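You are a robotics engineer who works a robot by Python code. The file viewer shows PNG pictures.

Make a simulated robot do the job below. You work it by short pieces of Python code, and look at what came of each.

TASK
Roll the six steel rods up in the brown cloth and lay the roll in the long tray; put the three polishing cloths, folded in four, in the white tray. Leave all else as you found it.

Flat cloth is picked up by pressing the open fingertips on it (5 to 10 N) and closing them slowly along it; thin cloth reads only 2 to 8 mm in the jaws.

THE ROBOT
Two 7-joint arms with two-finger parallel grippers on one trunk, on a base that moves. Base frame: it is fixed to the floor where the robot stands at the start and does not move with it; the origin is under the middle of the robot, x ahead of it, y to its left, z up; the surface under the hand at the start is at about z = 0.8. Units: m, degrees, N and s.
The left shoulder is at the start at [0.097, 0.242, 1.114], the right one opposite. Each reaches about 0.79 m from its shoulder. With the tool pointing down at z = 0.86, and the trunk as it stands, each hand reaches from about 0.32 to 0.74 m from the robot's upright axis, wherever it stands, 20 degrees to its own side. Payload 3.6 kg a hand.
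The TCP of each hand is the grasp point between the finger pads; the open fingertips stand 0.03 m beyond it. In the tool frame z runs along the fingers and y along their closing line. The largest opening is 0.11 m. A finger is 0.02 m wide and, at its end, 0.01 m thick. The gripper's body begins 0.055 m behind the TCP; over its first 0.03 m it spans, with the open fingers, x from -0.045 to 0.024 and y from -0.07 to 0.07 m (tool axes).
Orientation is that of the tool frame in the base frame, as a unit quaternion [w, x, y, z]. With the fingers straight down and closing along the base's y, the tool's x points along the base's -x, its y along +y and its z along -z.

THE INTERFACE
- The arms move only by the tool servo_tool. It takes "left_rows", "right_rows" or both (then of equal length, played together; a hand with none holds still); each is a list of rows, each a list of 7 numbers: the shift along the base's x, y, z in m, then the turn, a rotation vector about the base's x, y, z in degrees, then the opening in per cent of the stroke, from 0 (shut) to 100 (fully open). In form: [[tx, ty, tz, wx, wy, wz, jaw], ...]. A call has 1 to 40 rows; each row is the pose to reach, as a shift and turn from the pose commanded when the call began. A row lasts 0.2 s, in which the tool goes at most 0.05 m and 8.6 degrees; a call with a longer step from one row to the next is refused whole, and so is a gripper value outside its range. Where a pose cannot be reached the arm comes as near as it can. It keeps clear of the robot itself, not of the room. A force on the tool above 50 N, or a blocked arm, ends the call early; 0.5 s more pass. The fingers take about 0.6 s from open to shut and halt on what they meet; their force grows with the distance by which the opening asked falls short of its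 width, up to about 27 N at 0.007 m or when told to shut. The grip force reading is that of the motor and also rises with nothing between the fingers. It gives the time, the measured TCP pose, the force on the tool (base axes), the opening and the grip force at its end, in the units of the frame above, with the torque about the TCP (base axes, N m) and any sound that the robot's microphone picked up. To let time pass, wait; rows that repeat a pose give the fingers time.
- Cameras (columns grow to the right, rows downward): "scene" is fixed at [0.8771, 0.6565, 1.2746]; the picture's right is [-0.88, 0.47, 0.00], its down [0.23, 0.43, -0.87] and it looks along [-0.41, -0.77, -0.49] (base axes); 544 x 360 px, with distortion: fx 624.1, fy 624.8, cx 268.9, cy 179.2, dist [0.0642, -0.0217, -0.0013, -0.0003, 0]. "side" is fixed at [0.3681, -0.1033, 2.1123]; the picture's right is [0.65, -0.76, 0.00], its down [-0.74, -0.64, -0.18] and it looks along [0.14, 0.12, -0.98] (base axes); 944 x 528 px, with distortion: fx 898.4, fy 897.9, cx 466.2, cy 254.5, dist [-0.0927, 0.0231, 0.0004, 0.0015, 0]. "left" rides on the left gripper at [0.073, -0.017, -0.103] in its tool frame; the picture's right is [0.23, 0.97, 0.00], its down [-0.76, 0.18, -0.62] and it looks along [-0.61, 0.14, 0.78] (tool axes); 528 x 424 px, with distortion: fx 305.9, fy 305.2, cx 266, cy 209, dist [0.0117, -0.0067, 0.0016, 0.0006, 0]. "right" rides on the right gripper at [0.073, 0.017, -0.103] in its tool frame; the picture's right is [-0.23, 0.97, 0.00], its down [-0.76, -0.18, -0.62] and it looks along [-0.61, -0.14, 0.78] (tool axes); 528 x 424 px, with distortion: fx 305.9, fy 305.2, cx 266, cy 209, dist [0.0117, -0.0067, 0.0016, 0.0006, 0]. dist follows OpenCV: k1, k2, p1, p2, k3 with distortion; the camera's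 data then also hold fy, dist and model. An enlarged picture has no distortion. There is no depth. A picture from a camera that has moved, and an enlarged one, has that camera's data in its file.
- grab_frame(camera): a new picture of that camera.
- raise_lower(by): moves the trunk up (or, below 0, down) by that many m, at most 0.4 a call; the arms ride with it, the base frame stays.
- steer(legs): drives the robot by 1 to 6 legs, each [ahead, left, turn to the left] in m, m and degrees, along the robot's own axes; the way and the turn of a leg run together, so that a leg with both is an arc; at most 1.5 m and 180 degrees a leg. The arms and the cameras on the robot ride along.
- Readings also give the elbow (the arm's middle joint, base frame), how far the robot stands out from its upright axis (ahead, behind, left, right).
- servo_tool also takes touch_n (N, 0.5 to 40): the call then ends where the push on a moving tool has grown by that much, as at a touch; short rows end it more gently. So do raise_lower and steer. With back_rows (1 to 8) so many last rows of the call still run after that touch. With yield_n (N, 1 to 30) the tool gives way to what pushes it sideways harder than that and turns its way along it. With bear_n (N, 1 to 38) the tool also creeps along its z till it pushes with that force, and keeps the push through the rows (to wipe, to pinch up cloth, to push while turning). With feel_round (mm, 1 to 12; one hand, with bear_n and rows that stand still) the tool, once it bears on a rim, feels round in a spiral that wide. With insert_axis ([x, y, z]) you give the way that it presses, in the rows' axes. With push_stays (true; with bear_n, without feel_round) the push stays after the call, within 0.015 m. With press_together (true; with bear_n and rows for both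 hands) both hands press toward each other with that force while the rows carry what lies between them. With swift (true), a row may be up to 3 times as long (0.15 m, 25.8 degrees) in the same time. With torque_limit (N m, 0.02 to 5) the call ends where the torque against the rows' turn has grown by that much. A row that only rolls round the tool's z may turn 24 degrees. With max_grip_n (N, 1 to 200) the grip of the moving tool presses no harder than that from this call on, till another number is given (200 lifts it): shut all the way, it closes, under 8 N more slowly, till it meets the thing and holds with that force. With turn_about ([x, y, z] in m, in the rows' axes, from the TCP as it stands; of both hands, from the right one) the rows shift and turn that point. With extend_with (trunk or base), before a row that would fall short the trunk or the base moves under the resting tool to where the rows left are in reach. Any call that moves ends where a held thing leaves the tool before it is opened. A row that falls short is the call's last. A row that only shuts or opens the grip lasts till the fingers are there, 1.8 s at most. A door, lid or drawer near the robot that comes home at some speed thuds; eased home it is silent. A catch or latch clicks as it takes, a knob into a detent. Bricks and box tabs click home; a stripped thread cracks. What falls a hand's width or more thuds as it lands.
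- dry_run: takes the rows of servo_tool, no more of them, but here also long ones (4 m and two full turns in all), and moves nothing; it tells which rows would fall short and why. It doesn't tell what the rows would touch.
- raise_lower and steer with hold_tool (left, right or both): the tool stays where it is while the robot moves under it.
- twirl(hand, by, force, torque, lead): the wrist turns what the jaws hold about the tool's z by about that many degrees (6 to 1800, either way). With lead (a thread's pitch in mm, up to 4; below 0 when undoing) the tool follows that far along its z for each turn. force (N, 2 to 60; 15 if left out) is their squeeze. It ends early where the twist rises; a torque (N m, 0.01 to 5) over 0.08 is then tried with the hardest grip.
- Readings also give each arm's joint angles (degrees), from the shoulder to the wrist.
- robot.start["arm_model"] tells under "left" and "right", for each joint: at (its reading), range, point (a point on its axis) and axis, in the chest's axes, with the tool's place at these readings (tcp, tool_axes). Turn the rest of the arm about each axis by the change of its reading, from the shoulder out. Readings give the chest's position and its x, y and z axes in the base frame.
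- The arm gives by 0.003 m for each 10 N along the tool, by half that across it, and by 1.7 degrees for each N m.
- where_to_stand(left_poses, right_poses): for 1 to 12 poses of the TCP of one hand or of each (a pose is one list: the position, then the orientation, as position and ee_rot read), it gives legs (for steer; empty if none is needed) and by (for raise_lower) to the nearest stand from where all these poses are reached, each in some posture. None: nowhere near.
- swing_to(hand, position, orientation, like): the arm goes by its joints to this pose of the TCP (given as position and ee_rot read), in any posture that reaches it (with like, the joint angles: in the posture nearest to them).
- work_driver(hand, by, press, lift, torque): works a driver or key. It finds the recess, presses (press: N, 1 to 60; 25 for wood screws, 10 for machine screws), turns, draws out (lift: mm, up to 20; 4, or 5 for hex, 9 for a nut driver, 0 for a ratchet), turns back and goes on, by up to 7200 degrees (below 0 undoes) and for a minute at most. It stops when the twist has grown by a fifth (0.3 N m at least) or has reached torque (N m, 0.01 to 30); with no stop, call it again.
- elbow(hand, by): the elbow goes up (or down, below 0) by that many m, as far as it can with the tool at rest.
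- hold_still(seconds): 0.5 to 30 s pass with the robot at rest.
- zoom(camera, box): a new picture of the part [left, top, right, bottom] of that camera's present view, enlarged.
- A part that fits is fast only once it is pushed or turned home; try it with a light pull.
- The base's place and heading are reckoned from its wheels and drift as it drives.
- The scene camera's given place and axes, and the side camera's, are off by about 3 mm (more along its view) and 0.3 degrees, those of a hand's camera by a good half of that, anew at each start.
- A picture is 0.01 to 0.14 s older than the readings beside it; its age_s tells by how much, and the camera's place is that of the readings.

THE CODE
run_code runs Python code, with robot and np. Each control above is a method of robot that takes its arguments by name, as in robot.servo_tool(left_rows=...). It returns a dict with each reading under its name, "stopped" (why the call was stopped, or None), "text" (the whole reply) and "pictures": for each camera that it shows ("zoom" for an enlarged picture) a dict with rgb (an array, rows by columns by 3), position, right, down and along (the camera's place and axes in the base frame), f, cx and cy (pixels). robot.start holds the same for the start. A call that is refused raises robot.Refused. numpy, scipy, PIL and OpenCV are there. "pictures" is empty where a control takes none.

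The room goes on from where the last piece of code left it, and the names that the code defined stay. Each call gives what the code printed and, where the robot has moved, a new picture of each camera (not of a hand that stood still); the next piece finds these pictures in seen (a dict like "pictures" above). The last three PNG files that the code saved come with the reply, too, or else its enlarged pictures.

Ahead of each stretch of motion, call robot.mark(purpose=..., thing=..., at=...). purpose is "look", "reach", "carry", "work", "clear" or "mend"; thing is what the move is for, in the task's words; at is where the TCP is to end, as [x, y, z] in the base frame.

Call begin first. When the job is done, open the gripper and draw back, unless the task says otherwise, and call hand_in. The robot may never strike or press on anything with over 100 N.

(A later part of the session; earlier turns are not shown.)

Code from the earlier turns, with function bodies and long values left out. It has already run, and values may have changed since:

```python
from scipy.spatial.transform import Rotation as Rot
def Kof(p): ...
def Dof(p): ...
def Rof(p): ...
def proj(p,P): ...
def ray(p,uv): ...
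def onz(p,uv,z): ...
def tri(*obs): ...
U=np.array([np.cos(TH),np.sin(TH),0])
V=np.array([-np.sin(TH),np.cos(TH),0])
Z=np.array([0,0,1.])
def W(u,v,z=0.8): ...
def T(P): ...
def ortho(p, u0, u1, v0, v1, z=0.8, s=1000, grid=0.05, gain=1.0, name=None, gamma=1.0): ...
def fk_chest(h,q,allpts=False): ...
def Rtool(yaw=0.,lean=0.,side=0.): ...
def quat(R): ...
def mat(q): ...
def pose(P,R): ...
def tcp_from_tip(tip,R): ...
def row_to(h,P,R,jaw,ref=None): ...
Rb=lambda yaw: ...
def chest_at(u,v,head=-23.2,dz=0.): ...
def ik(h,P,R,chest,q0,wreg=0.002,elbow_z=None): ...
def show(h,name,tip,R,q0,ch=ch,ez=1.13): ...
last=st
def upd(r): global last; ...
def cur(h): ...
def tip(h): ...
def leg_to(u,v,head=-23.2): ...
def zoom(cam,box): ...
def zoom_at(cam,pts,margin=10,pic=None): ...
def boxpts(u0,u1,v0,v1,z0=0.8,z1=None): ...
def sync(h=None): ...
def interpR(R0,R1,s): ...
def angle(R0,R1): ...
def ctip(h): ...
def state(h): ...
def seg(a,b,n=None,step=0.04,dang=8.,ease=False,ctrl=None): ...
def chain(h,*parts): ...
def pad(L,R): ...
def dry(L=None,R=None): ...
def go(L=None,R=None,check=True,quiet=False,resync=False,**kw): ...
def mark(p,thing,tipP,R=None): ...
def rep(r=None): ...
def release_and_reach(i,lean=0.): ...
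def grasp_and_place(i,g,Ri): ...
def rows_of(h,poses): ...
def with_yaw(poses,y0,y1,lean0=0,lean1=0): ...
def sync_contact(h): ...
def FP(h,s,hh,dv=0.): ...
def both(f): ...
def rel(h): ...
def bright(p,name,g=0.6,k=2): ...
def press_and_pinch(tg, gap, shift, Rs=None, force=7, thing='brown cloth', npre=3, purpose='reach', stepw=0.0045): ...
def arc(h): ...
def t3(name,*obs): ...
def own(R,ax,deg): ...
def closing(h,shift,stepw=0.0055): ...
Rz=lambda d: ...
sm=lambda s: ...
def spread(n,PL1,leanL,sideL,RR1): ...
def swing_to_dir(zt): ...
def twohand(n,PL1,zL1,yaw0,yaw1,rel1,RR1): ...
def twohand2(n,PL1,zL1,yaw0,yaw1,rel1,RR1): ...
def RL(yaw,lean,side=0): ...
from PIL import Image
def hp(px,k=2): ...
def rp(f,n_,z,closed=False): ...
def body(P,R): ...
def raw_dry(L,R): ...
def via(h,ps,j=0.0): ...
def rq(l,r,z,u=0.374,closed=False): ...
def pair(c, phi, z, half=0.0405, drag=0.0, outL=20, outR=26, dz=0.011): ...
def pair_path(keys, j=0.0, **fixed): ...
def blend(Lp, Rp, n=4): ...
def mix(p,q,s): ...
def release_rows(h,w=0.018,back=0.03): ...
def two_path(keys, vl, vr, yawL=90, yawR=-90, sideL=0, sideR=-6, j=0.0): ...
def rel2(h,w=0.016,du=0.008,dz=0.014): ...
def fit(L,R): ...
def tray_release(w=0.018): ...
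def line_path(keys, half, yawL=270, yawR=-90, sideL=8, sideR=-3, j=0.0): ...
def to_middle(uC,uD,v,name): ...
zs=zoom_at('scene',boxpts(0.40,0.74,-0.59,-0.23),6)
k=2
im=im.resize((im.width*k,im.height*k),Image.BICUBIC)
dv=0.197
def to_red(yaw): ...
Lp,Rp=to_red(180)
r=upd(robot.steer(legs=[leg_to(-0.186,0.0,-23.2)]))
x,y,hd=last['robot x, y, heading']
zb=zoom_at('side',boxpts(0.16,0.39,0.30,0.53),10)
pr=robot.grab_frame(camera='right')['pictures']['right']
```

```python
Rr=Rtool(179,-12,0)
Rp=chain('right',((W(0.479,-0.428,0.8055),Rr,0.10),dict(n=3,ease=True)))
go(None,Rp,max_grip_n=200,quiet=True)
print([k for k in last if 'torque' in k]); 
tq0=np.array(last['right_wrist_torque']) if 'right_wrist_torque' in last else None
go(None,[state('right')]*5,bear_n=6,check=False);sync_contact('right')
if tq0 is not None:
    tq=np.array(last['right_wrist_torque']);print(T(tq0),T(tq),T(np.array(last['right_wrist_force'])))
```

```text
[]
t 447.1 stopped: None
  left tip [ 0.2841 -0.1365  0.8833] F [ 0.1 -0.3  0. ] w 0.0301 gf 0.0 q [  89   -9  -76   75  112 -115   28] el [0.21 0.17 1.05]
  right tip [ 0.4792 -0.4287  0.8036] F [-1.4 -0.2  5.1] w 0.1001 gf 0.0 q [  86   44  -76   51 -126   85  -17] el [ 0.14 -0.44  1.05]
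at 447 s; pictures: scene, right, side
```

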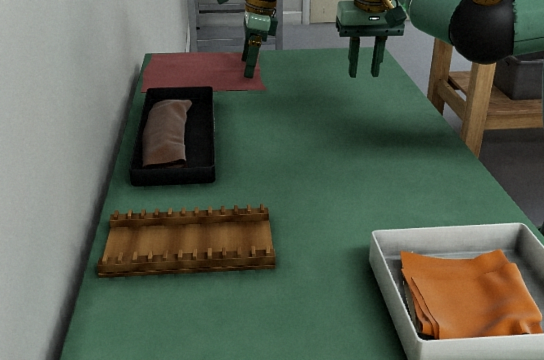

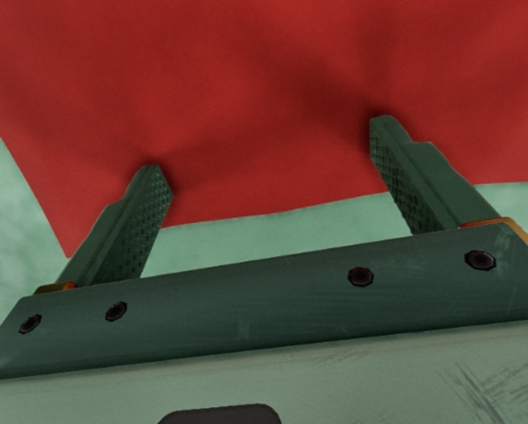

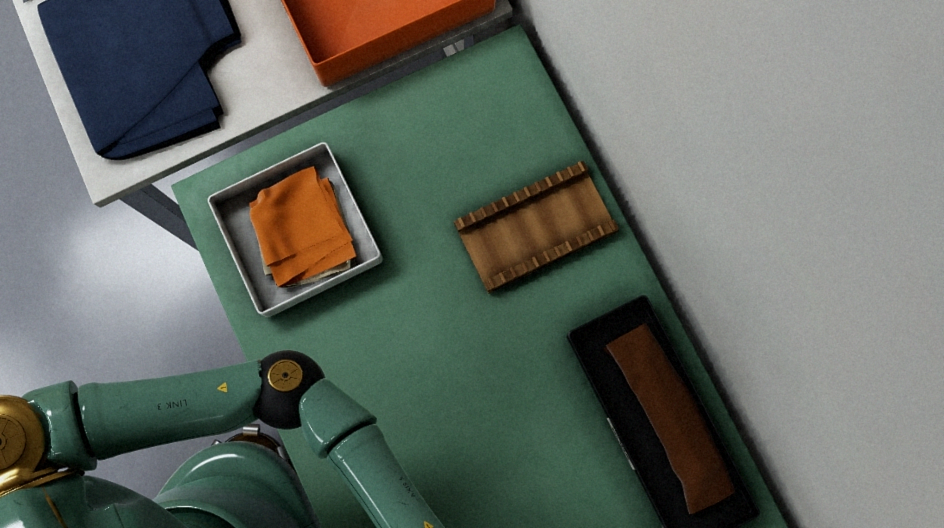

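```python
print(last['text'][:1800]); print([k for k in last])
```

```text
t: 447.1
left_position: [0.2089, -0.2335, 0.913]
left_ee_rot: [0.04, 0.834, 0.547, -0.057]
left_wrist_force: [0.0, -0.3, 0.0]
left_mean force: [0.04, -0.23, 0.14]
left_moment: [0.04, 0.01, -0.02]
left_grip_width: 0.0301
left_finger_force: 0.0
left_joint angles: [88.7, -8.7, -75.9, 74.6, 111.6, -114.7, 27.6]
left_elbow: [0.255, 0.0742, 1.0531]
right_position: [0.2657, -0.5804, 0.8329]
right_ee_rot: [0.019, 0.972, -0.207, 0.105]
right_wrist_force: [-1.4, 0.4, 5.1]
right_mean force: [-1.17, 0.2, 3.87]
right_moment: [0.12, -0.08, 0.03]
right_grip_width: 0.1001
right_finger_force: 0.0
right_joint angles: [85.7, 43.6, -76.4, 51.2, -126.5, 85.4, -16.9]
right_elbow: [-0.0382, -0.457, 1.054]
right joints allow a turn about the tool's z of: [200.0, -160.0]
trunk travel left (down, up): [-0.234, 0.529]
robot x, y, heading: [-0.1719, 0.0783, -23.2]
stands out: [0.74, 0.3, 0.3, 0.5]
chest position: [-0.1024, 0.0453, 1.1211]
chest axes: [[0.8987, -0.3835, -0.2128], [0.3925, 0.9198, -0.0001], [0.1957, -0.0834, 0.9771]]
['stopped', 'text', 't', 'left_position', 'left_ee_rot', 'left_wrist_force', 'left_mean force', 'left_moment', 'left_grip_width', 'left_finger_force', 'left_joint angles', 'left_elbow', 'right_position', 'right_ee_rot', 'right_wrist_force', 'right_mean force', 'right_moment', 'right_grip_width', 'right_finger_force', 'right_joint angles', 'right_elbow', "right joints allow a turn about the tool's z of", 'trunk travel left (down, up)', 'robot x, y, heading', 'stands out', 'chest position', 'chest axes', 'pictures']
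at 447 s; pictures: none, as the robot has not moved
```

```python
P0=state('right')[0]
Re=Rot.from_rotvec(U*np.radians(0.2)).as_matrix()@Rtool(179,-7,0)
P1=P0-U*0.293+V*0.108-Z*0.0008
Rp=chain('right',((P1,Re,0.10),dict(n=20,ease=True,ctrl=[P0-U*0.12+V*0.008])))
print([np.round(T(p[0]-P0),3).tolist() for p in Rp[8:12]])
print(dry(chain('left',((W(0.288,-0.212,0.803),Rtool(270,0,8),0.032),dict(n=2))),None)[:200])
print(dry(None,Rp)[:200])
mark('carry','red polishing cloth: draw it within reach of both hands',P1,Re)
go(None,Rp,bear_n=6,check=False);sync_contact('right')
zs=zoom_at('scene',boxpts(0.12,0.48,-0.50,-0.14),6)
ortho(zs,0.12,0.48,-0.52,-0.14,z=0.802,s=2400,name='b.png',grid=0.02,gamma=0.8)
```

```text
[[-0.133, 0.031, -0.0], [-0.152, 0.038, -0.0], [-0.171, 0.046, -0.0], [-0.19, 0.054, -0.0]]
left hand would fall short: row 2 (row 2: joint 2 at its end (1 is at the shoulder); short by 0.012 m and 0.0 degrees; the last pose is in reach with the trunk moved by -0.05 m; with extend_with the r
every row is in reach
t 451.6 stopped: None
  left tip [ 0.2842 -0.1366  0.8837] F [ 0.2 -0.3  0.4] w 0.0301 gf 0.1 q [  89   -9  -76   75  112 -115   28] el [0.21 0.17 1.05]
  right tip [ 0.1884 -0.3208  0.8036] F [ 2.1 -1.5 10.5] w 0.1001 gf 0.1 q [  70   80  -77  136 -142   92   32] el [-0.02 -0.54  1.08]
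at 452 s; pictures: scene, right, side, b.png
```

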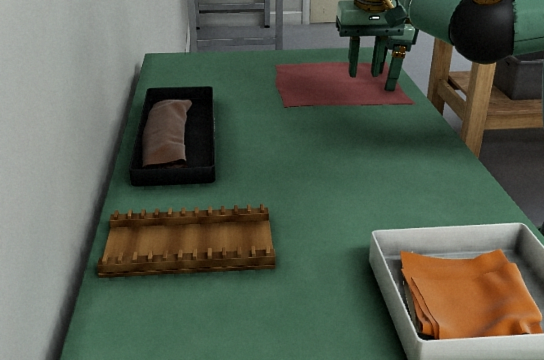

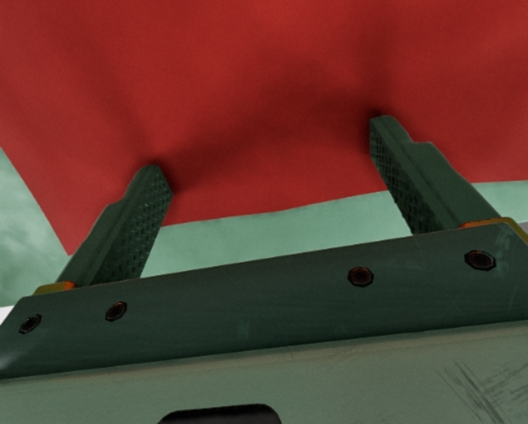

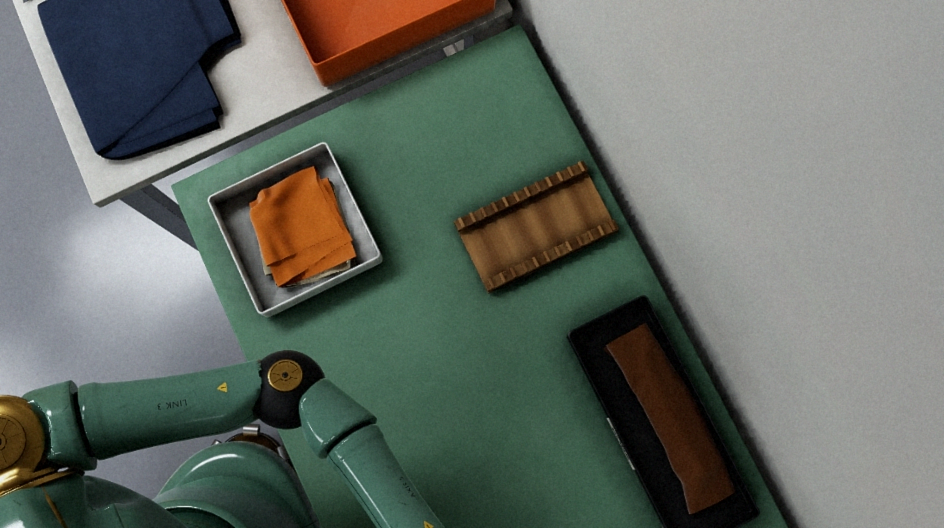

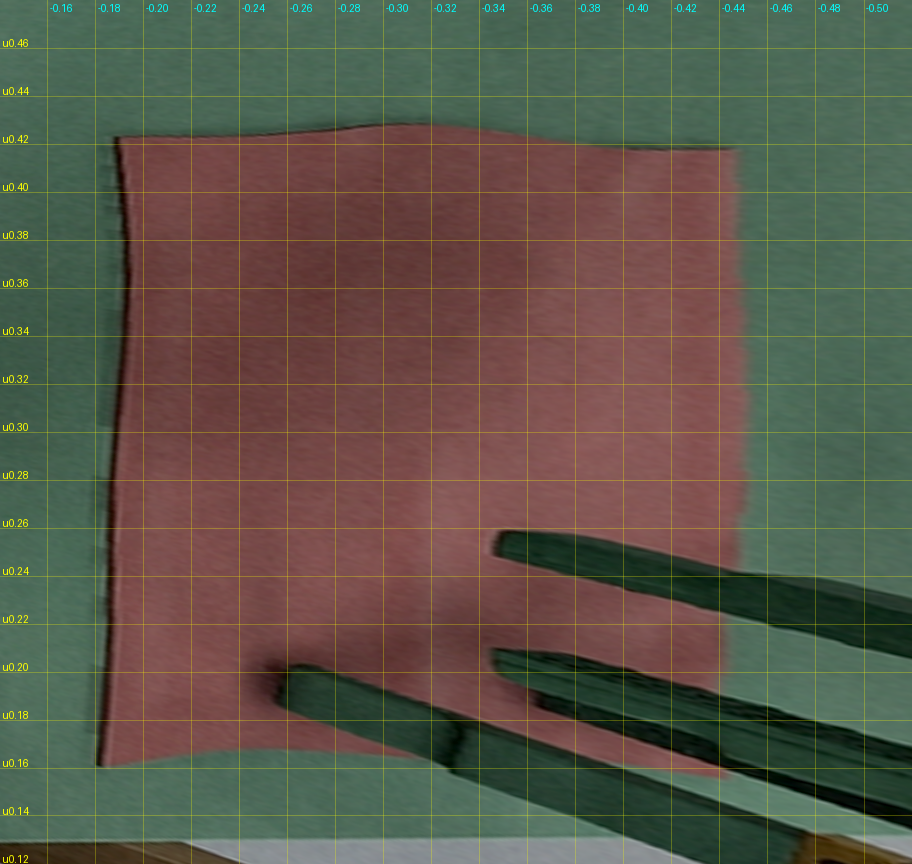

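```python
for v in (-0.195,-0.207,-0.212):
    for sd in (8,11,14):
        print(v,sd,dry(chain('left',((W(0.288,v,0.803),Rtool(270,0,sd),0.032),dict(n=4))),None)[:130])
pl=robot.grab_frame(camera='left')['pictures']['left']
ortho(pl,0.12,0.48,-0.52,-0.10,z=0.802,s=2300,name='a.png',grid=0.02,gamma=0.8)
```

```text
-0.195 8 every row is in reach
-0.195 11 every row is in reach
-0.195 14 every row is in reach
-0.207 8 left hand would fall short: row 4 (row 4: joint 2 at its end (1 is at the shoulder); short by 0.006 m and 0.0 degrees; the last po
-0.207 11 every row is in reach
-0.207 14 every row is in reach
-0.212 8 left hand would fall short: row 4 (row 4: joint 2 at its end (1 is at the shoulder); short by 0.012 m and 0.0 degrees; the last po
-0.212 11 every row is in reach
-0.212 14 every row is in reach
at 452 s; pictures: scene, side, a.png
```

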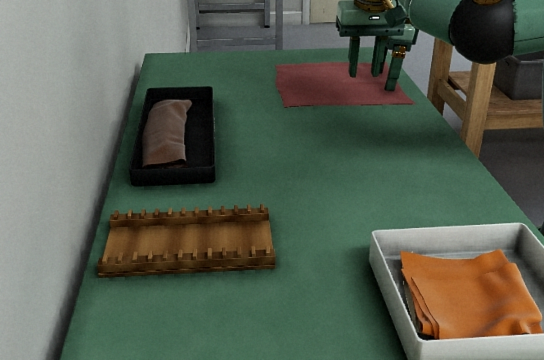

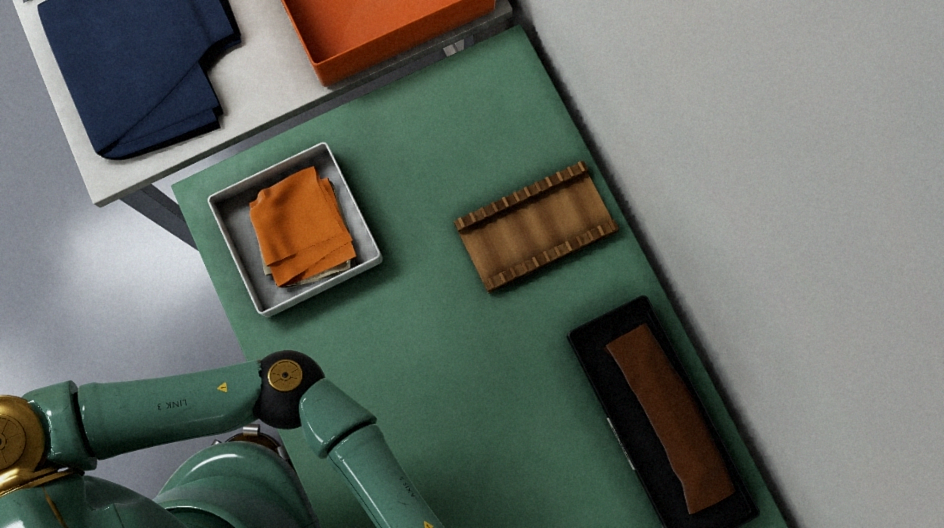

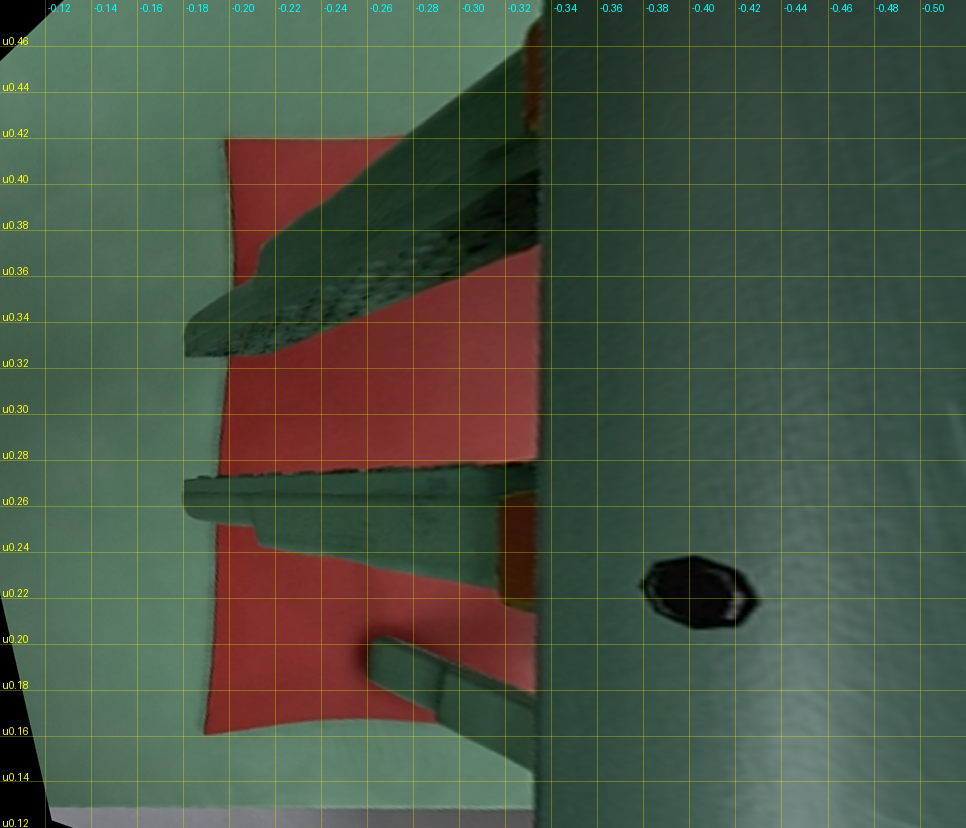

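```python
RLe=Rtool(268.5,0,11);RRe=Rtool(268.5,0,-3)
P0,R0,_=state('right')
Rp=chain('right',((P0+Z*0.012,R0,0.10),dict(n=1)))
Rp+=seg(Rp[-1],(W(0.283,-0.443,0.85),RRe,0.032),n=14,ease=True,ctrl=[W(0.215,-0.36,0.865)])
Lp=[state('left')]*5
Lp+=seg(Lp[-1],(W(0.285,-0.203,0.84),RLe,0.032),n=10,ease=True)
Lp,Rp=fit(Lp,Rp)
mark('reach','red polishing cloth: middles of its side edges, for the first fold',W(0.283,-0.443,0.803),RRe)
go(Lp,Rp,max_grip_n=200)
pl=robot.grab_frame(camera='left')['pictures']['left'];pr=robot.grab_frame(camera='right')['pictures']['right']
ortho(pl,0.13,0.45,-0.32,-0.14,z=0.802,s=2800,name='a.png',grid=0.02,gamma=0.8)
ortho(pr,0.13,0.45,-0.52,-0.34,z=0.802,s=2800,name='c.png',grid=0.02,gamma=1.1)
zs=zoom_at('scene',boxpts(0.12,0.48,-0.50,-0.14),6)
ortho(zs,0.12,0.48,-0.52,-0.14,z=0.802,s=2400,name='b.png',grid=0.02,gamma=0.8)
```

```text
t 456.0 stopped: None
  left tip [ 0.2847 -0.2033  0.8395] F [ 0.1 -0.3  0.3] w 0.0301 gf 0.1 q [  84  -21  -76   57  100 -105   15] el [0.18 0.11 1.03]
  right tip [ 0.2821 -0.4432  0.8484] F [ 0.1 -0.3 -0.7] w 0.031 gf 0.0 q [  82   76  -75   99 -124  103  -98] el [ 0.01 -0.54  1.09]
at 456 s; pictures: scene, right, left, side, a.png, c.png, b.png
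```

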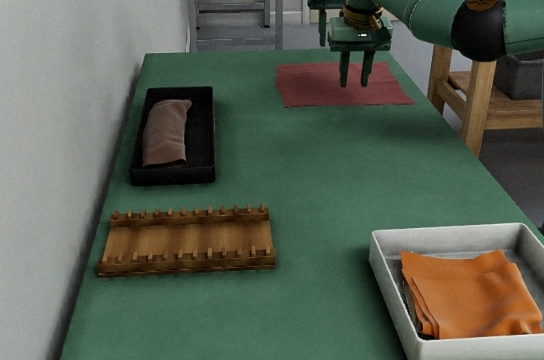

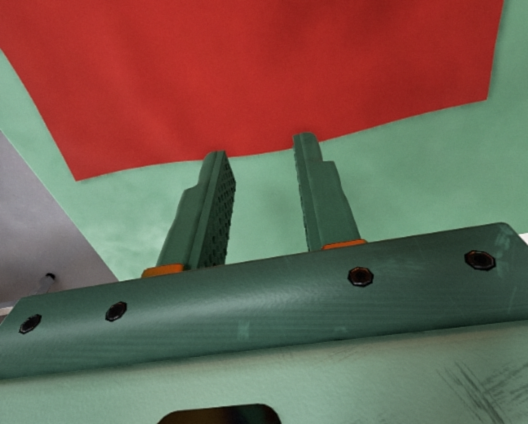

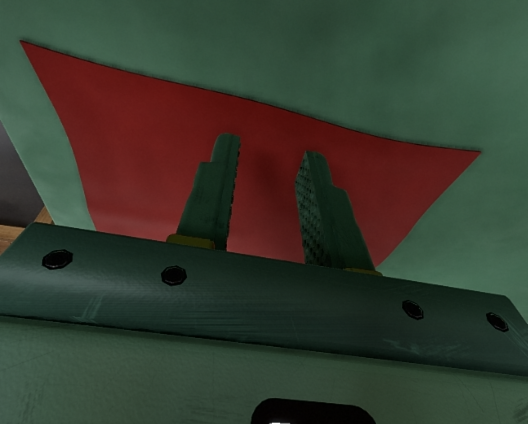

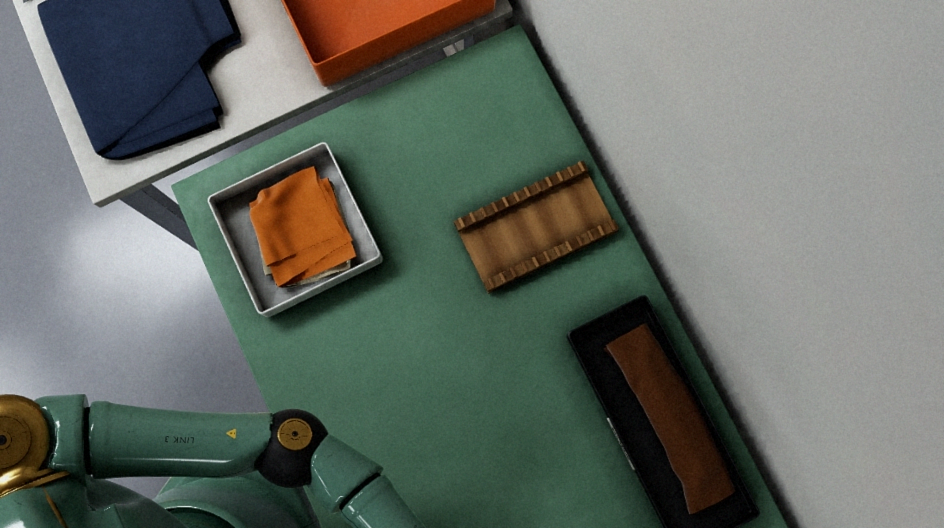

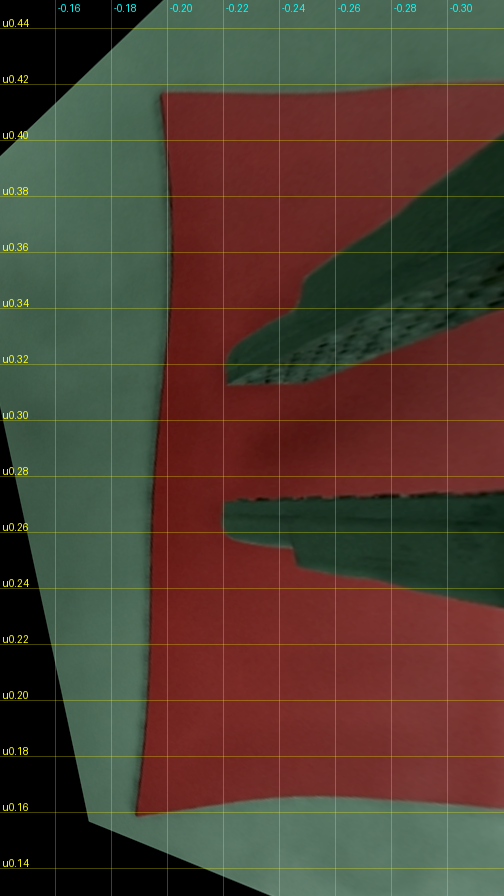

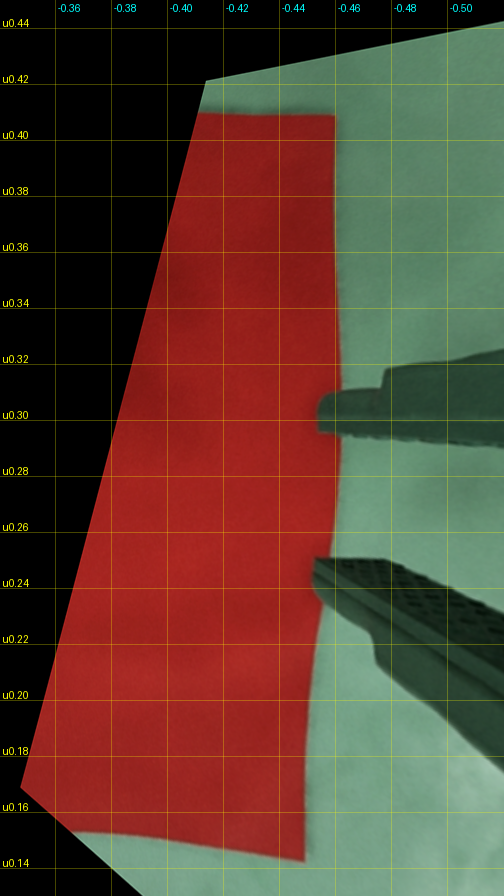

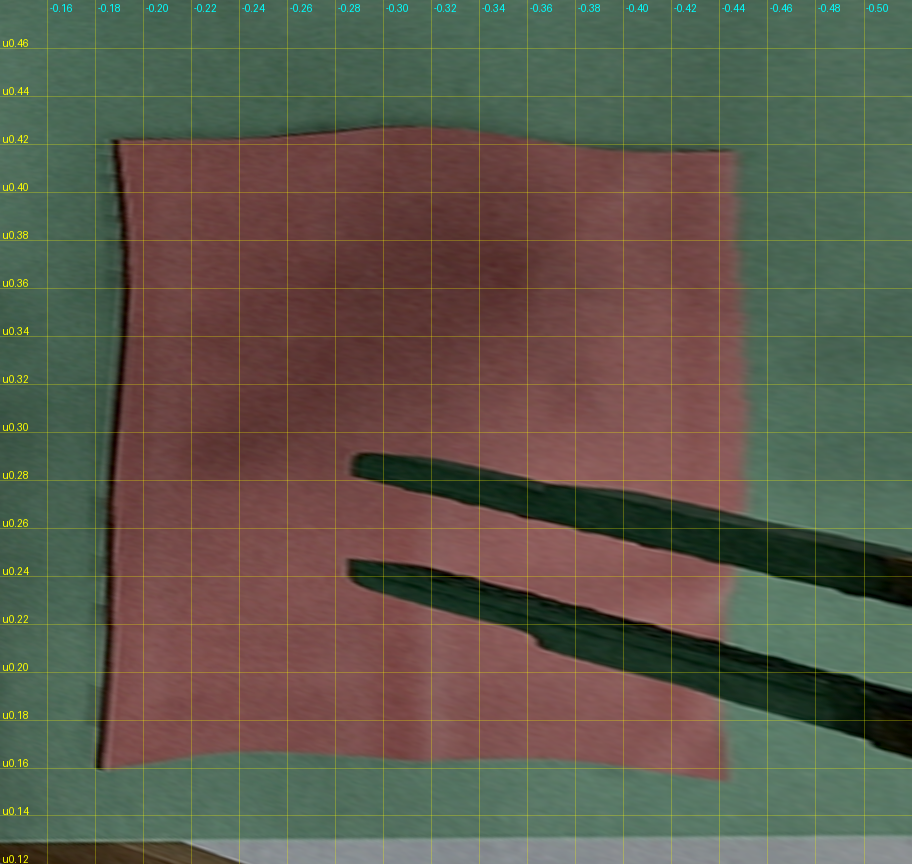

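```python
RLe=Rtool(268.2,0,11);RRe=Rtool(268.2,0,-3)
press_and_pinch({'left':W(0.2858,-0.2105,0.8025),'right':W(0.2785,-0.4468,0.803)},0.032,{'left':np.zeros(3),'right':np.zeros(3)},Rs={'left':RLe,'right':RRe},force=7,npre=3,stepw=0.0058,thing='red polishing cloth: middles of its side edges')
zs=zoom_at('scene',boxpts(0.12,0.48,-0.50,-0.14),6)
im=Image.fromarray(zs['rgb']);k=2;im=im.resize((im.width*k,im.height*k),Image.BICUBIC);im.save('a.png')
```

```text
t 458.2 stopped: None
  left tip [ 0.2853 -0.2113  0.801 ] F [0.4 1.5 8.6] w 0.0301 gf 0.2 q [ 80 -24 -77  49  94 -99   8] el [0.16 0.09 1.02]
  right tip [ 0.2777 -0.4469  0.803 ] F [ 0.9 -0.7  7.6] w 0.0309 gf 0.1 q [  76   76  -76   98 -123   94  -95] el [ 0.   -0.54  1.08]
t 465.2 stopped: None
  left tip [ 0.285  -0.2119  0.8011] F [ 0.4 -1.5  7.4] w 0.0 gf 2.9 q [ 80 -23 -77  50  94 -99   8] el [0.16 0.09 1.02]
  right tip [ 0.2776 -0.4467  0.8029] F [-0.4  0.1  6.9] w 0.0025 gf 21.9 q [  76   76  -76   98 -123   94  -95] el [ 0.   -0.54  1.08]
at 465 s; pictures: scene, right, left, side, a.png
```

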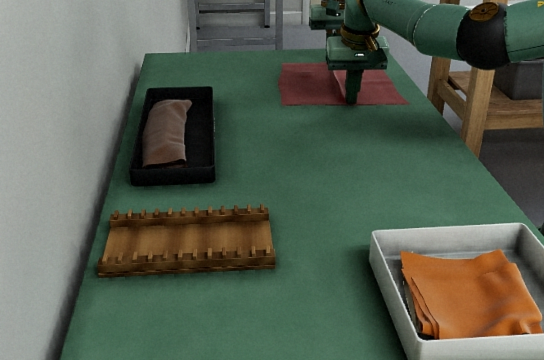

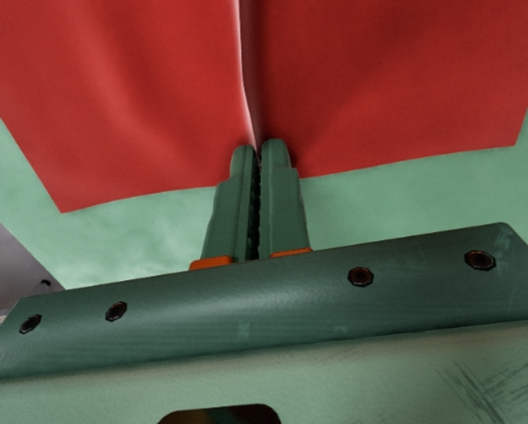

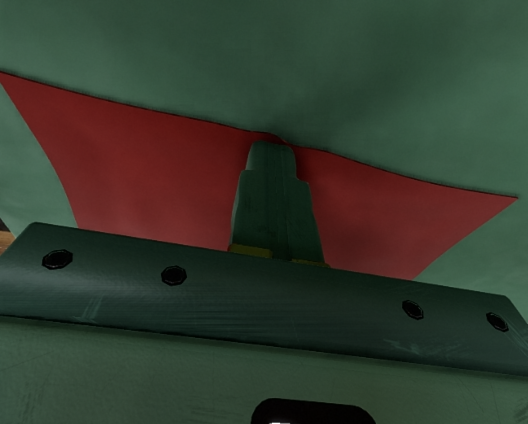

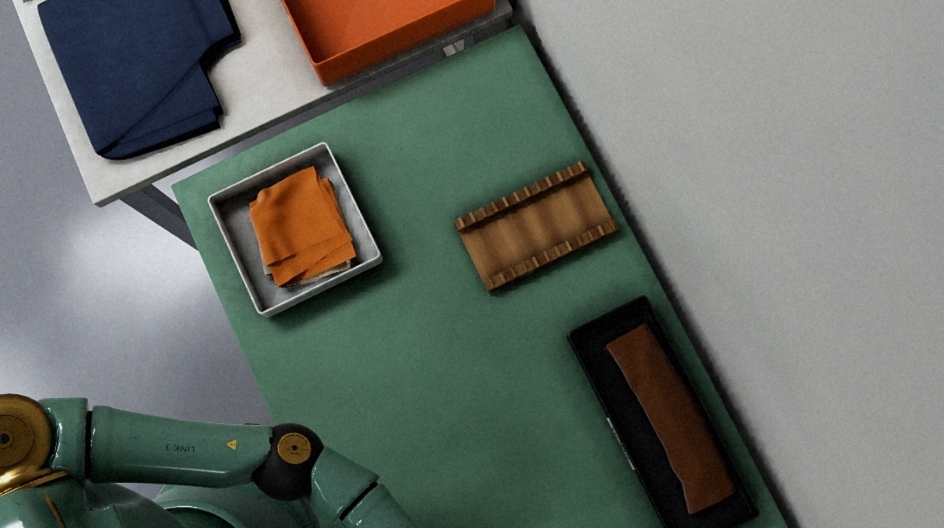

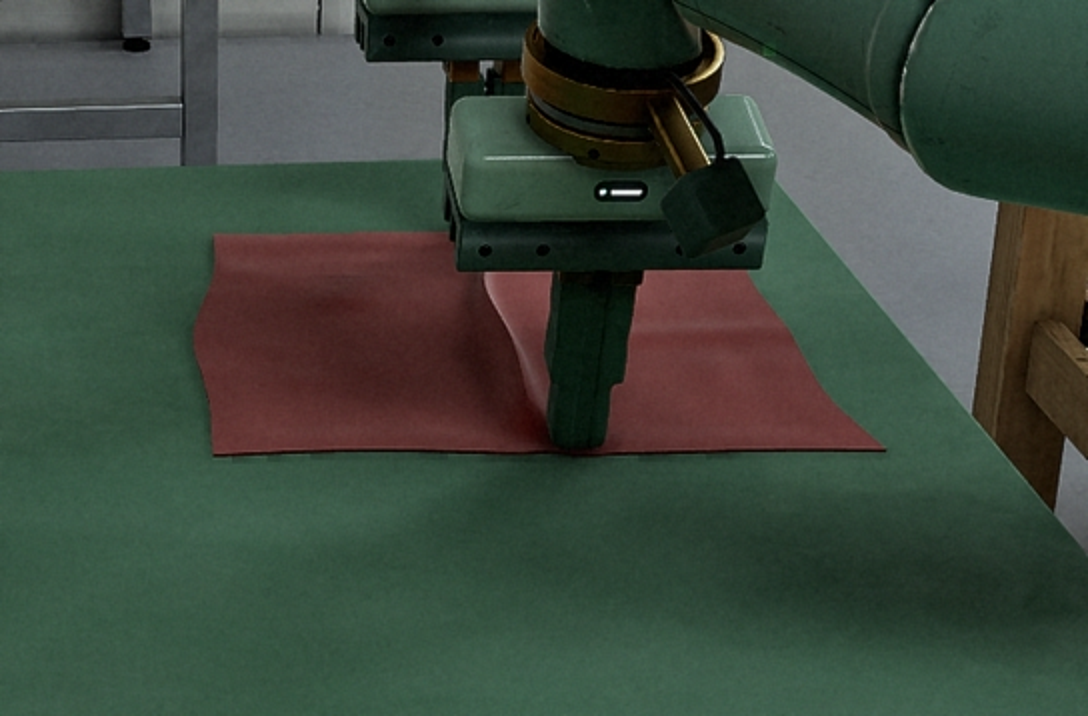

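```python
pl=robot.grab_frame(camera='left')['pictures']['left'];pr=robot.grab_frame(camera='right')['pictures']['right']
ortho(pl,0.13,0.45,-0.32,-0.14,z=0.802,s=2800,name='a.png',grid=0.02,gamma=0.7)
ortho(pr,0.13,0.45,-0.52,-0.34,z=0.802,s=2800,name='c.png',grid=0.02,gamma=1.1)
zl=zoom('left',[210,100,340,200]);bright(zl,'b.png',0.6,2)
print(last['left_moment'],last['left_wrist_force'])
```

```text
[0.02, -0.01, -0.03] [-0.2, -1.5, 7.4]
at 465 s; pictures: a.png, c.png, b.png
```

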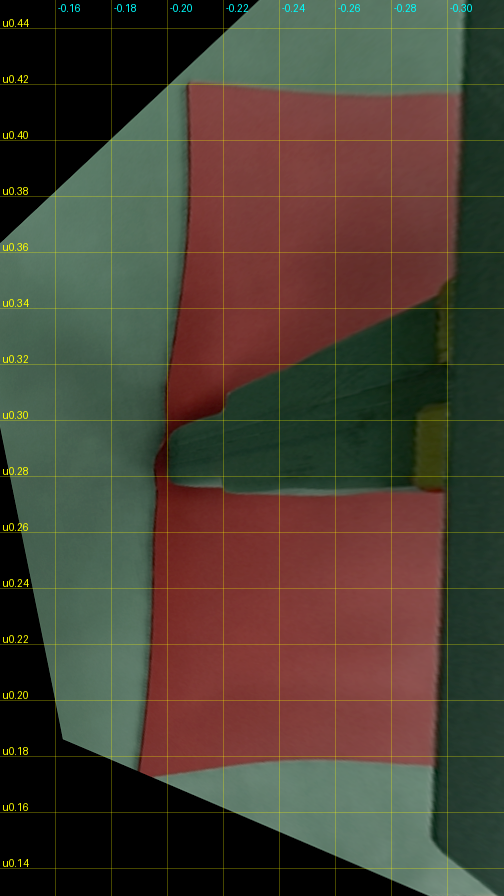

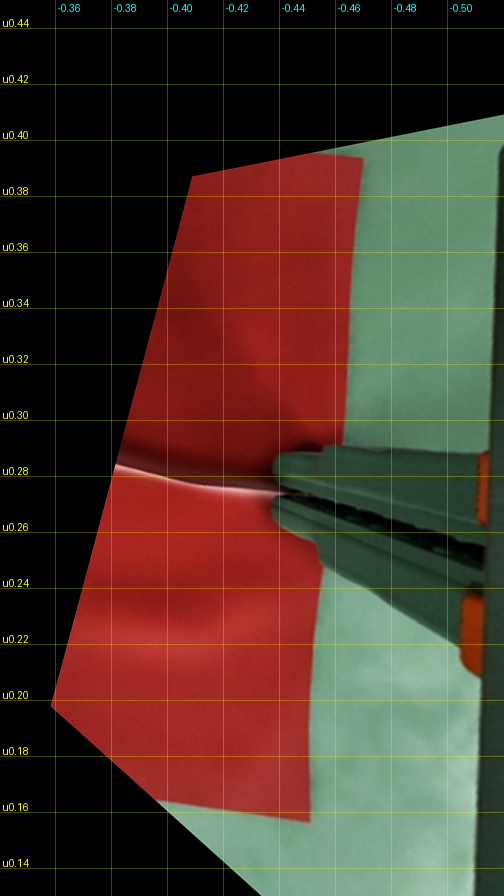

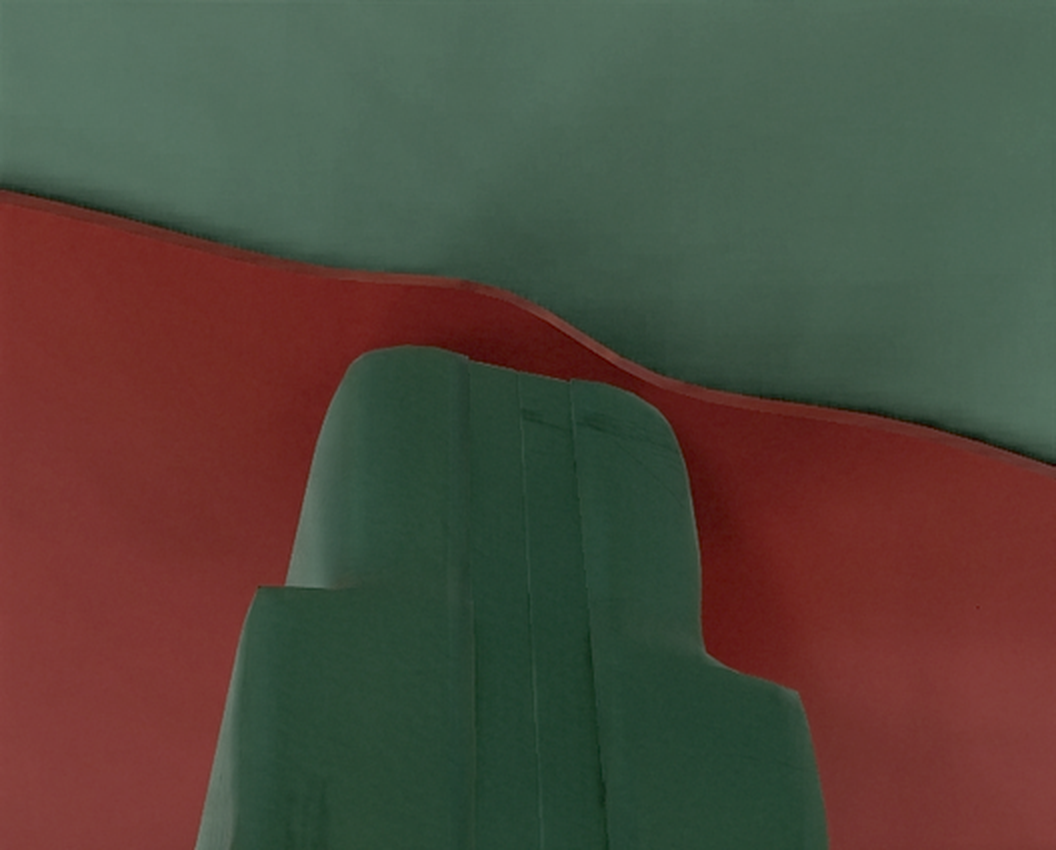

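```python
RLe=Rtool(267,0,13.5)
P0,R0,_=state('left')
Lp=chain('left',((W(0.285,-0.2115,0.812),R0,0.0),dict(n=1)),((W(0.291,-0.214,0.826),RLe,0.034),dict(n=3,ease=True)))
print(dry(Lp+[(W(0.293,-0.221,0.799),RLe,0.034)],None)[:200])
mark('mend','red polishing cloth: pinch its left edge anew',W(0.292,-0.218,0.803),RLe)
go(Lp,None,max_grip_n=200)
print(last['left_moment'])
pl=robot.grab_frame(camera='left')['pictures']['left']
ortho(pl,0.13,0.45,-0.32,-0.14,z=0.802,s=2800,name='a.png',grid=0.02,gamma=0.7)
zs=zoom_at('scene',boxpts(0.12,0.48,-0.50,-0.14),6)
im=Image.fromarray(zs['rgb']);k=2;im=im.resize((im.width*k,im.height*k),Image.BICUBIC);im.save('b.png')
```

```text
every row is in reach
t 467.0 stopped: None
  left tip [ 0.2915 -0.2147  0.8245] F [ 0.2 -0.2  0.2] w 0.034 gf 0.0 q [  81  -22  -74   52   96 -100    8] el [0.17 0.1  1.03]
  right tip [ 0.2777 -0.4468  0.8029] F [-0.7  0.8  6.9] w 0.0025 gf 21.7 q [  76   76  -76   98 -123   94  -95] el [ 0.   -0.54  1.08]
[0.05, 0.02, -0.03]
at 467 s; pictures: scene, left, side, a.png, b.png
```

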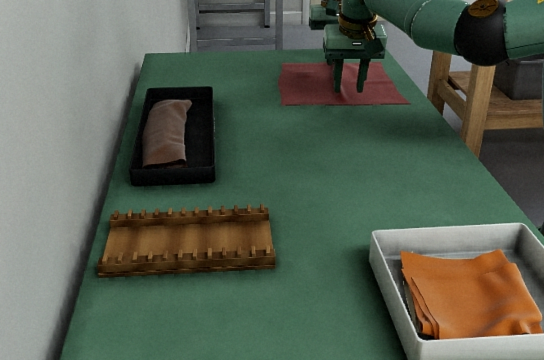

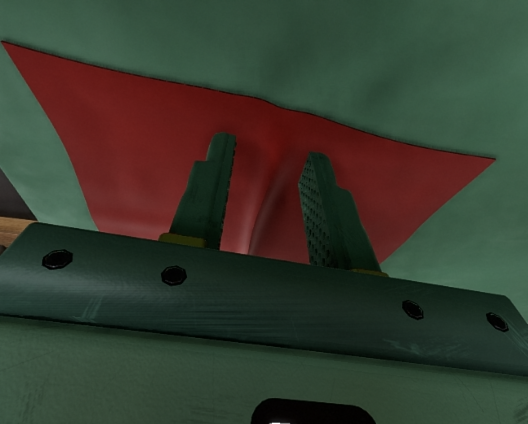

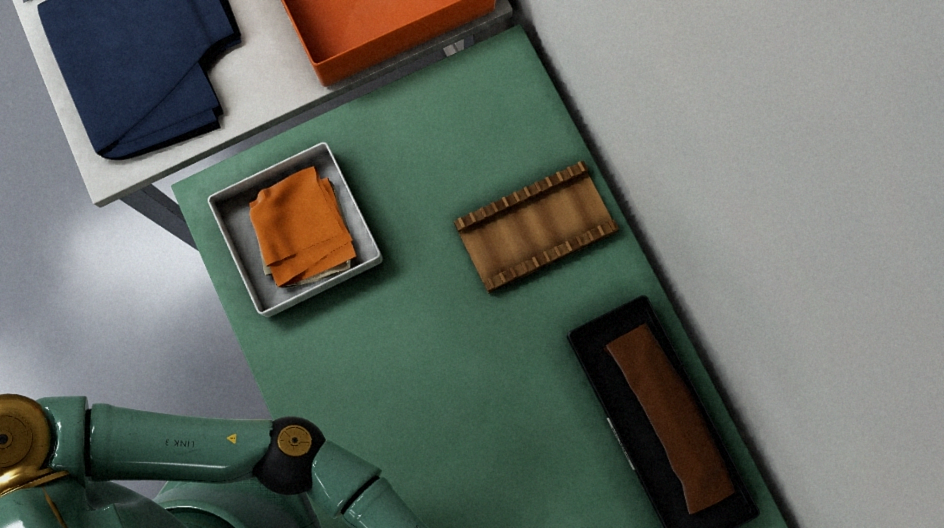

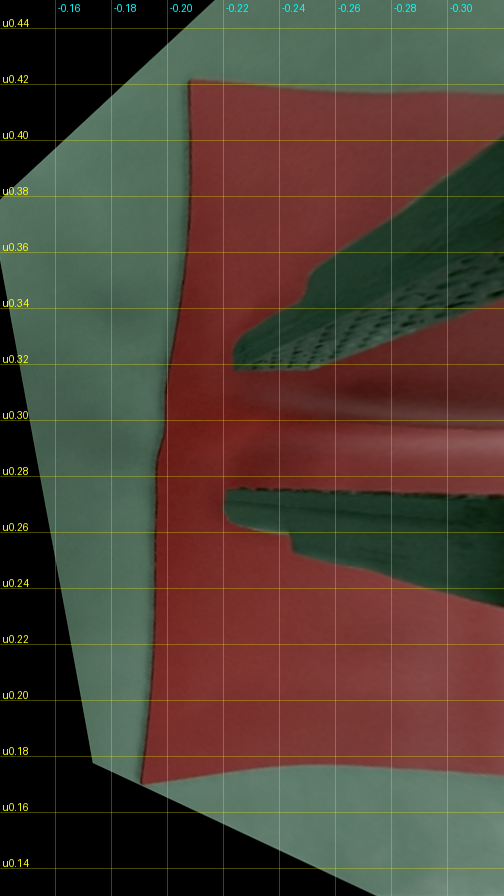

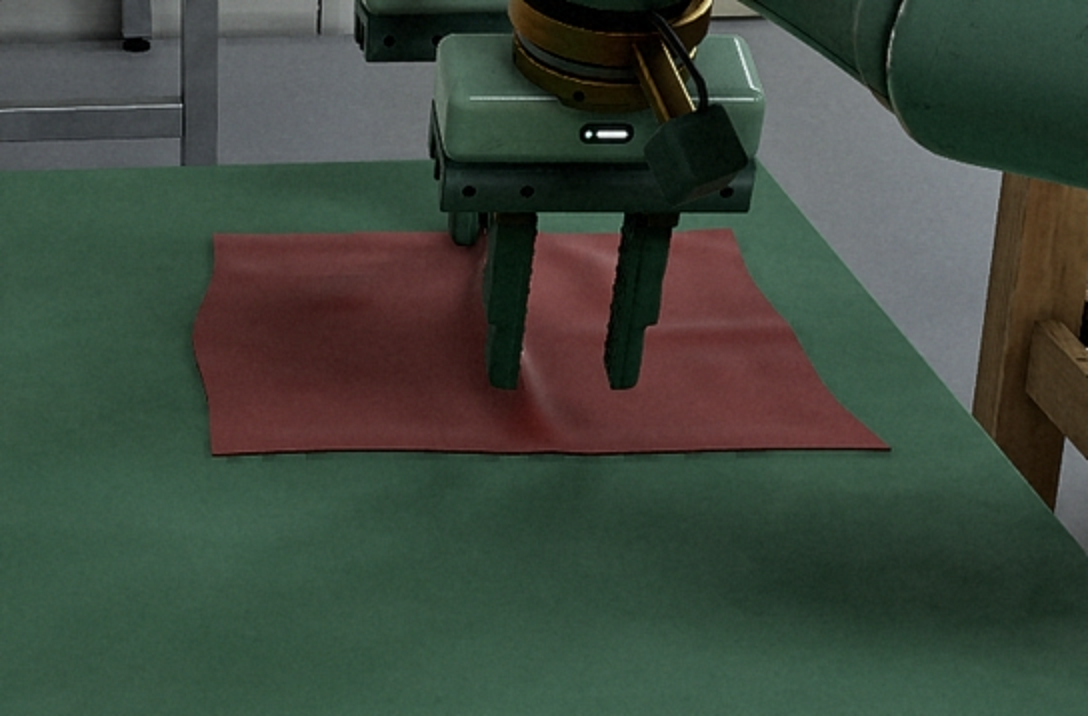

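```python
RLe=Rtool(266,0,13.5)
m0=T(np.array(last['left_moment']))
go(chain('left',((W(0.2935,-0.2178,0.8045),RLe,0.034),dict(n=2,ease=True))),None,max_grip_n=200,quiet=True)
go([state('left')]*5,None,bear_n=7,check=False);sync_contact('left')
m=T(np.array(last['left_moment']))-m0;F=T(np.array(last['left_wrist_force']))
off=-(m[1]+0.03*F[0])/F[2];print('moment',m,'F',F,'offset of load along u',off)
if abs(off)<0.012:
    go(closing('left',np.zeros(3),0.0062),None,bear_n=7,check=False);sync_contact('left')
pl=robot.grab_frame(camera='left')['pictures']['left']
ortho(pl,0.13,0.45,-0.32,-0.14,z=0.802,s=2800,name='a.png',grid=0.02,gamma=0.7)
```

```text
t 469.0 stopped: None
  left tip [ 0.294  -0.2187  0.8015] F [1.  0.2 7.8] w 0.0339 gf 0.0 q [ 81 -24 -78  47  95 -94   2] el [0.16 0.09 1.02]
  right tip [ 0.2777 -0.4467  0.8029] F [-0.5 -0.2  7. ] w 0.0025 gf 22.1 q [  76   76  -76   98 -123   94  -95] el [ 0.   -0.54  1.08]
moment [ 0.0394  0.1366 -0.01  ] F [0.9979 0.2101 7.8   ] offset of load along u -0.021345816771341553
at 469 s; pictures: scene, left, side, a.png
```

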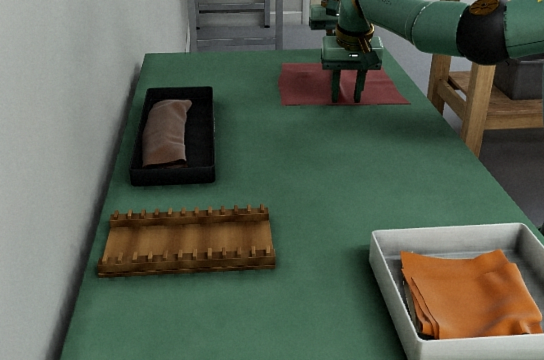

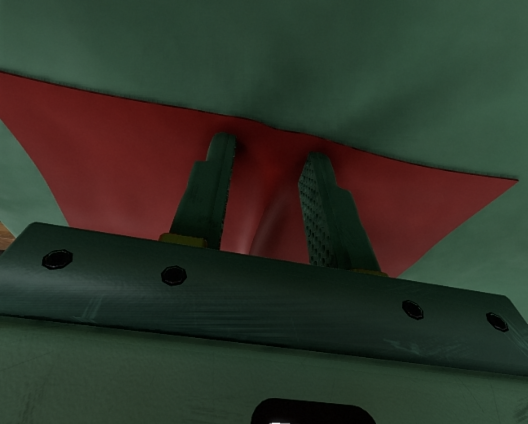

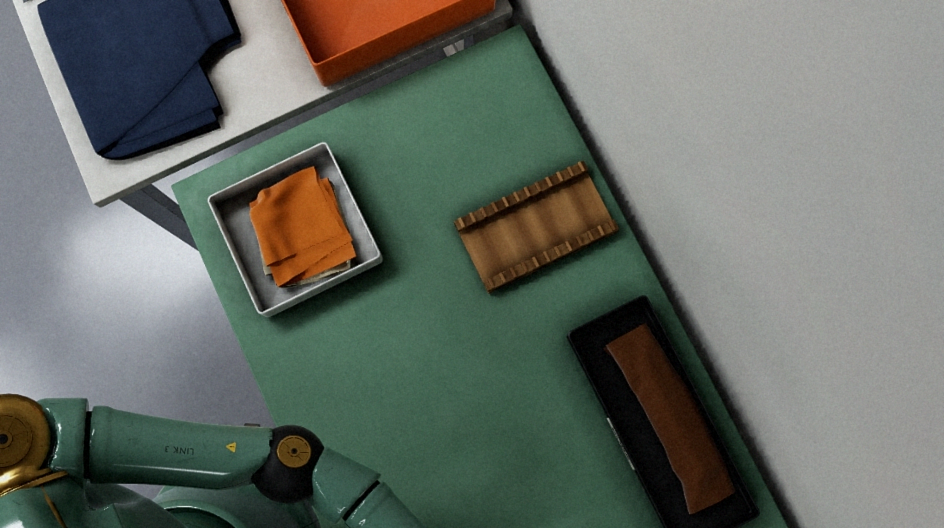

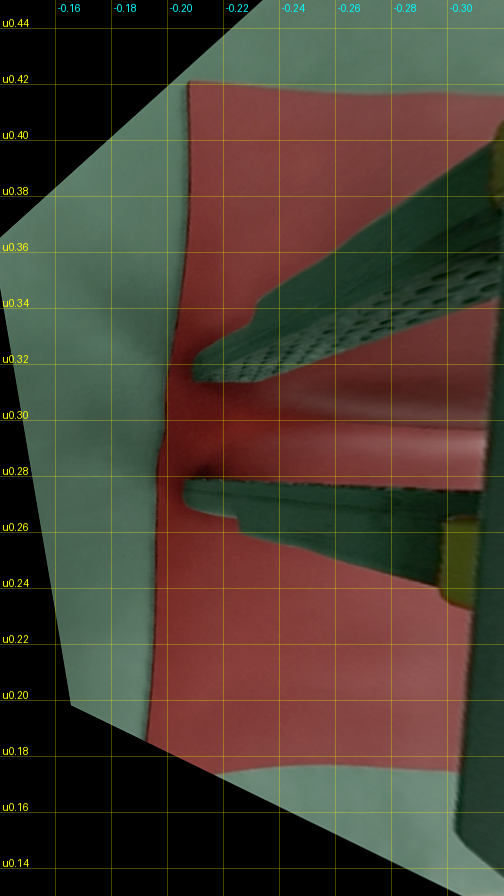

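```python
def load_off(h,m0):
    m=np.array(last[h+'_moment'])-m0;F=np.array(last[h+'_wrist_force']);R=cur(h)[1]
    m2=m-np.cross(0.03*R[:,2],F);y=R[:,1]*1;y[2]=0;y/=np.linalg.norm(y)
    return float(m2@np.cross(y,Z))/F[2]   # offset of the load along the tool's +y
m0L=np.array([0.05,0.02,-0.03])
print(load_off('left',m0L))
P0,R0,j0=state('left')
R1=Rot.from_rotvec(V*np.radians(1.7)).as_matrix()@R0
go([(P0,R1,j0)]*2,None,bear_n=7,check=False);sync_contact('left')
off=load_off('left',m0L);print('offset',off,'y z-comp',cur('left')[1][2,1])
if abs(off)<0.013:
    go(closing('left',np.zeros(3),0.0062),None,bear_n=7,check=False);sync_contact('left')
pl=robot.grab_frame(camera='left')['pictures']['left']
ortho(pl,0.13,0.45,-0.32,-0.14,z=0.802,s=2800,name='a.png',grid=0.02,gamma=0.7)
```

```text
-0.02181284626047341
t 469.5 stopped: None
  left tip [ 0.2936 -0.2185  0.8014] F [ 0.4 -1.2  6.7] w 0.034 gf 0.1 q [ 81 -24 -78  46  96 -94   2] el [0.16 0.09 1.02]
  right tip [ 0.2776 -0.4467  0.8029] F [-0.2  0.7  6.8] w 0.0025 gf 22.1 q [  76   76  -76   98 -123   94  -95] el [ 0.   -0.54  1.08]
offset -0.02088802344717999 y z-comp 0.0007203962179198609
at 470 s; pictures: scene, side, a.png
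```

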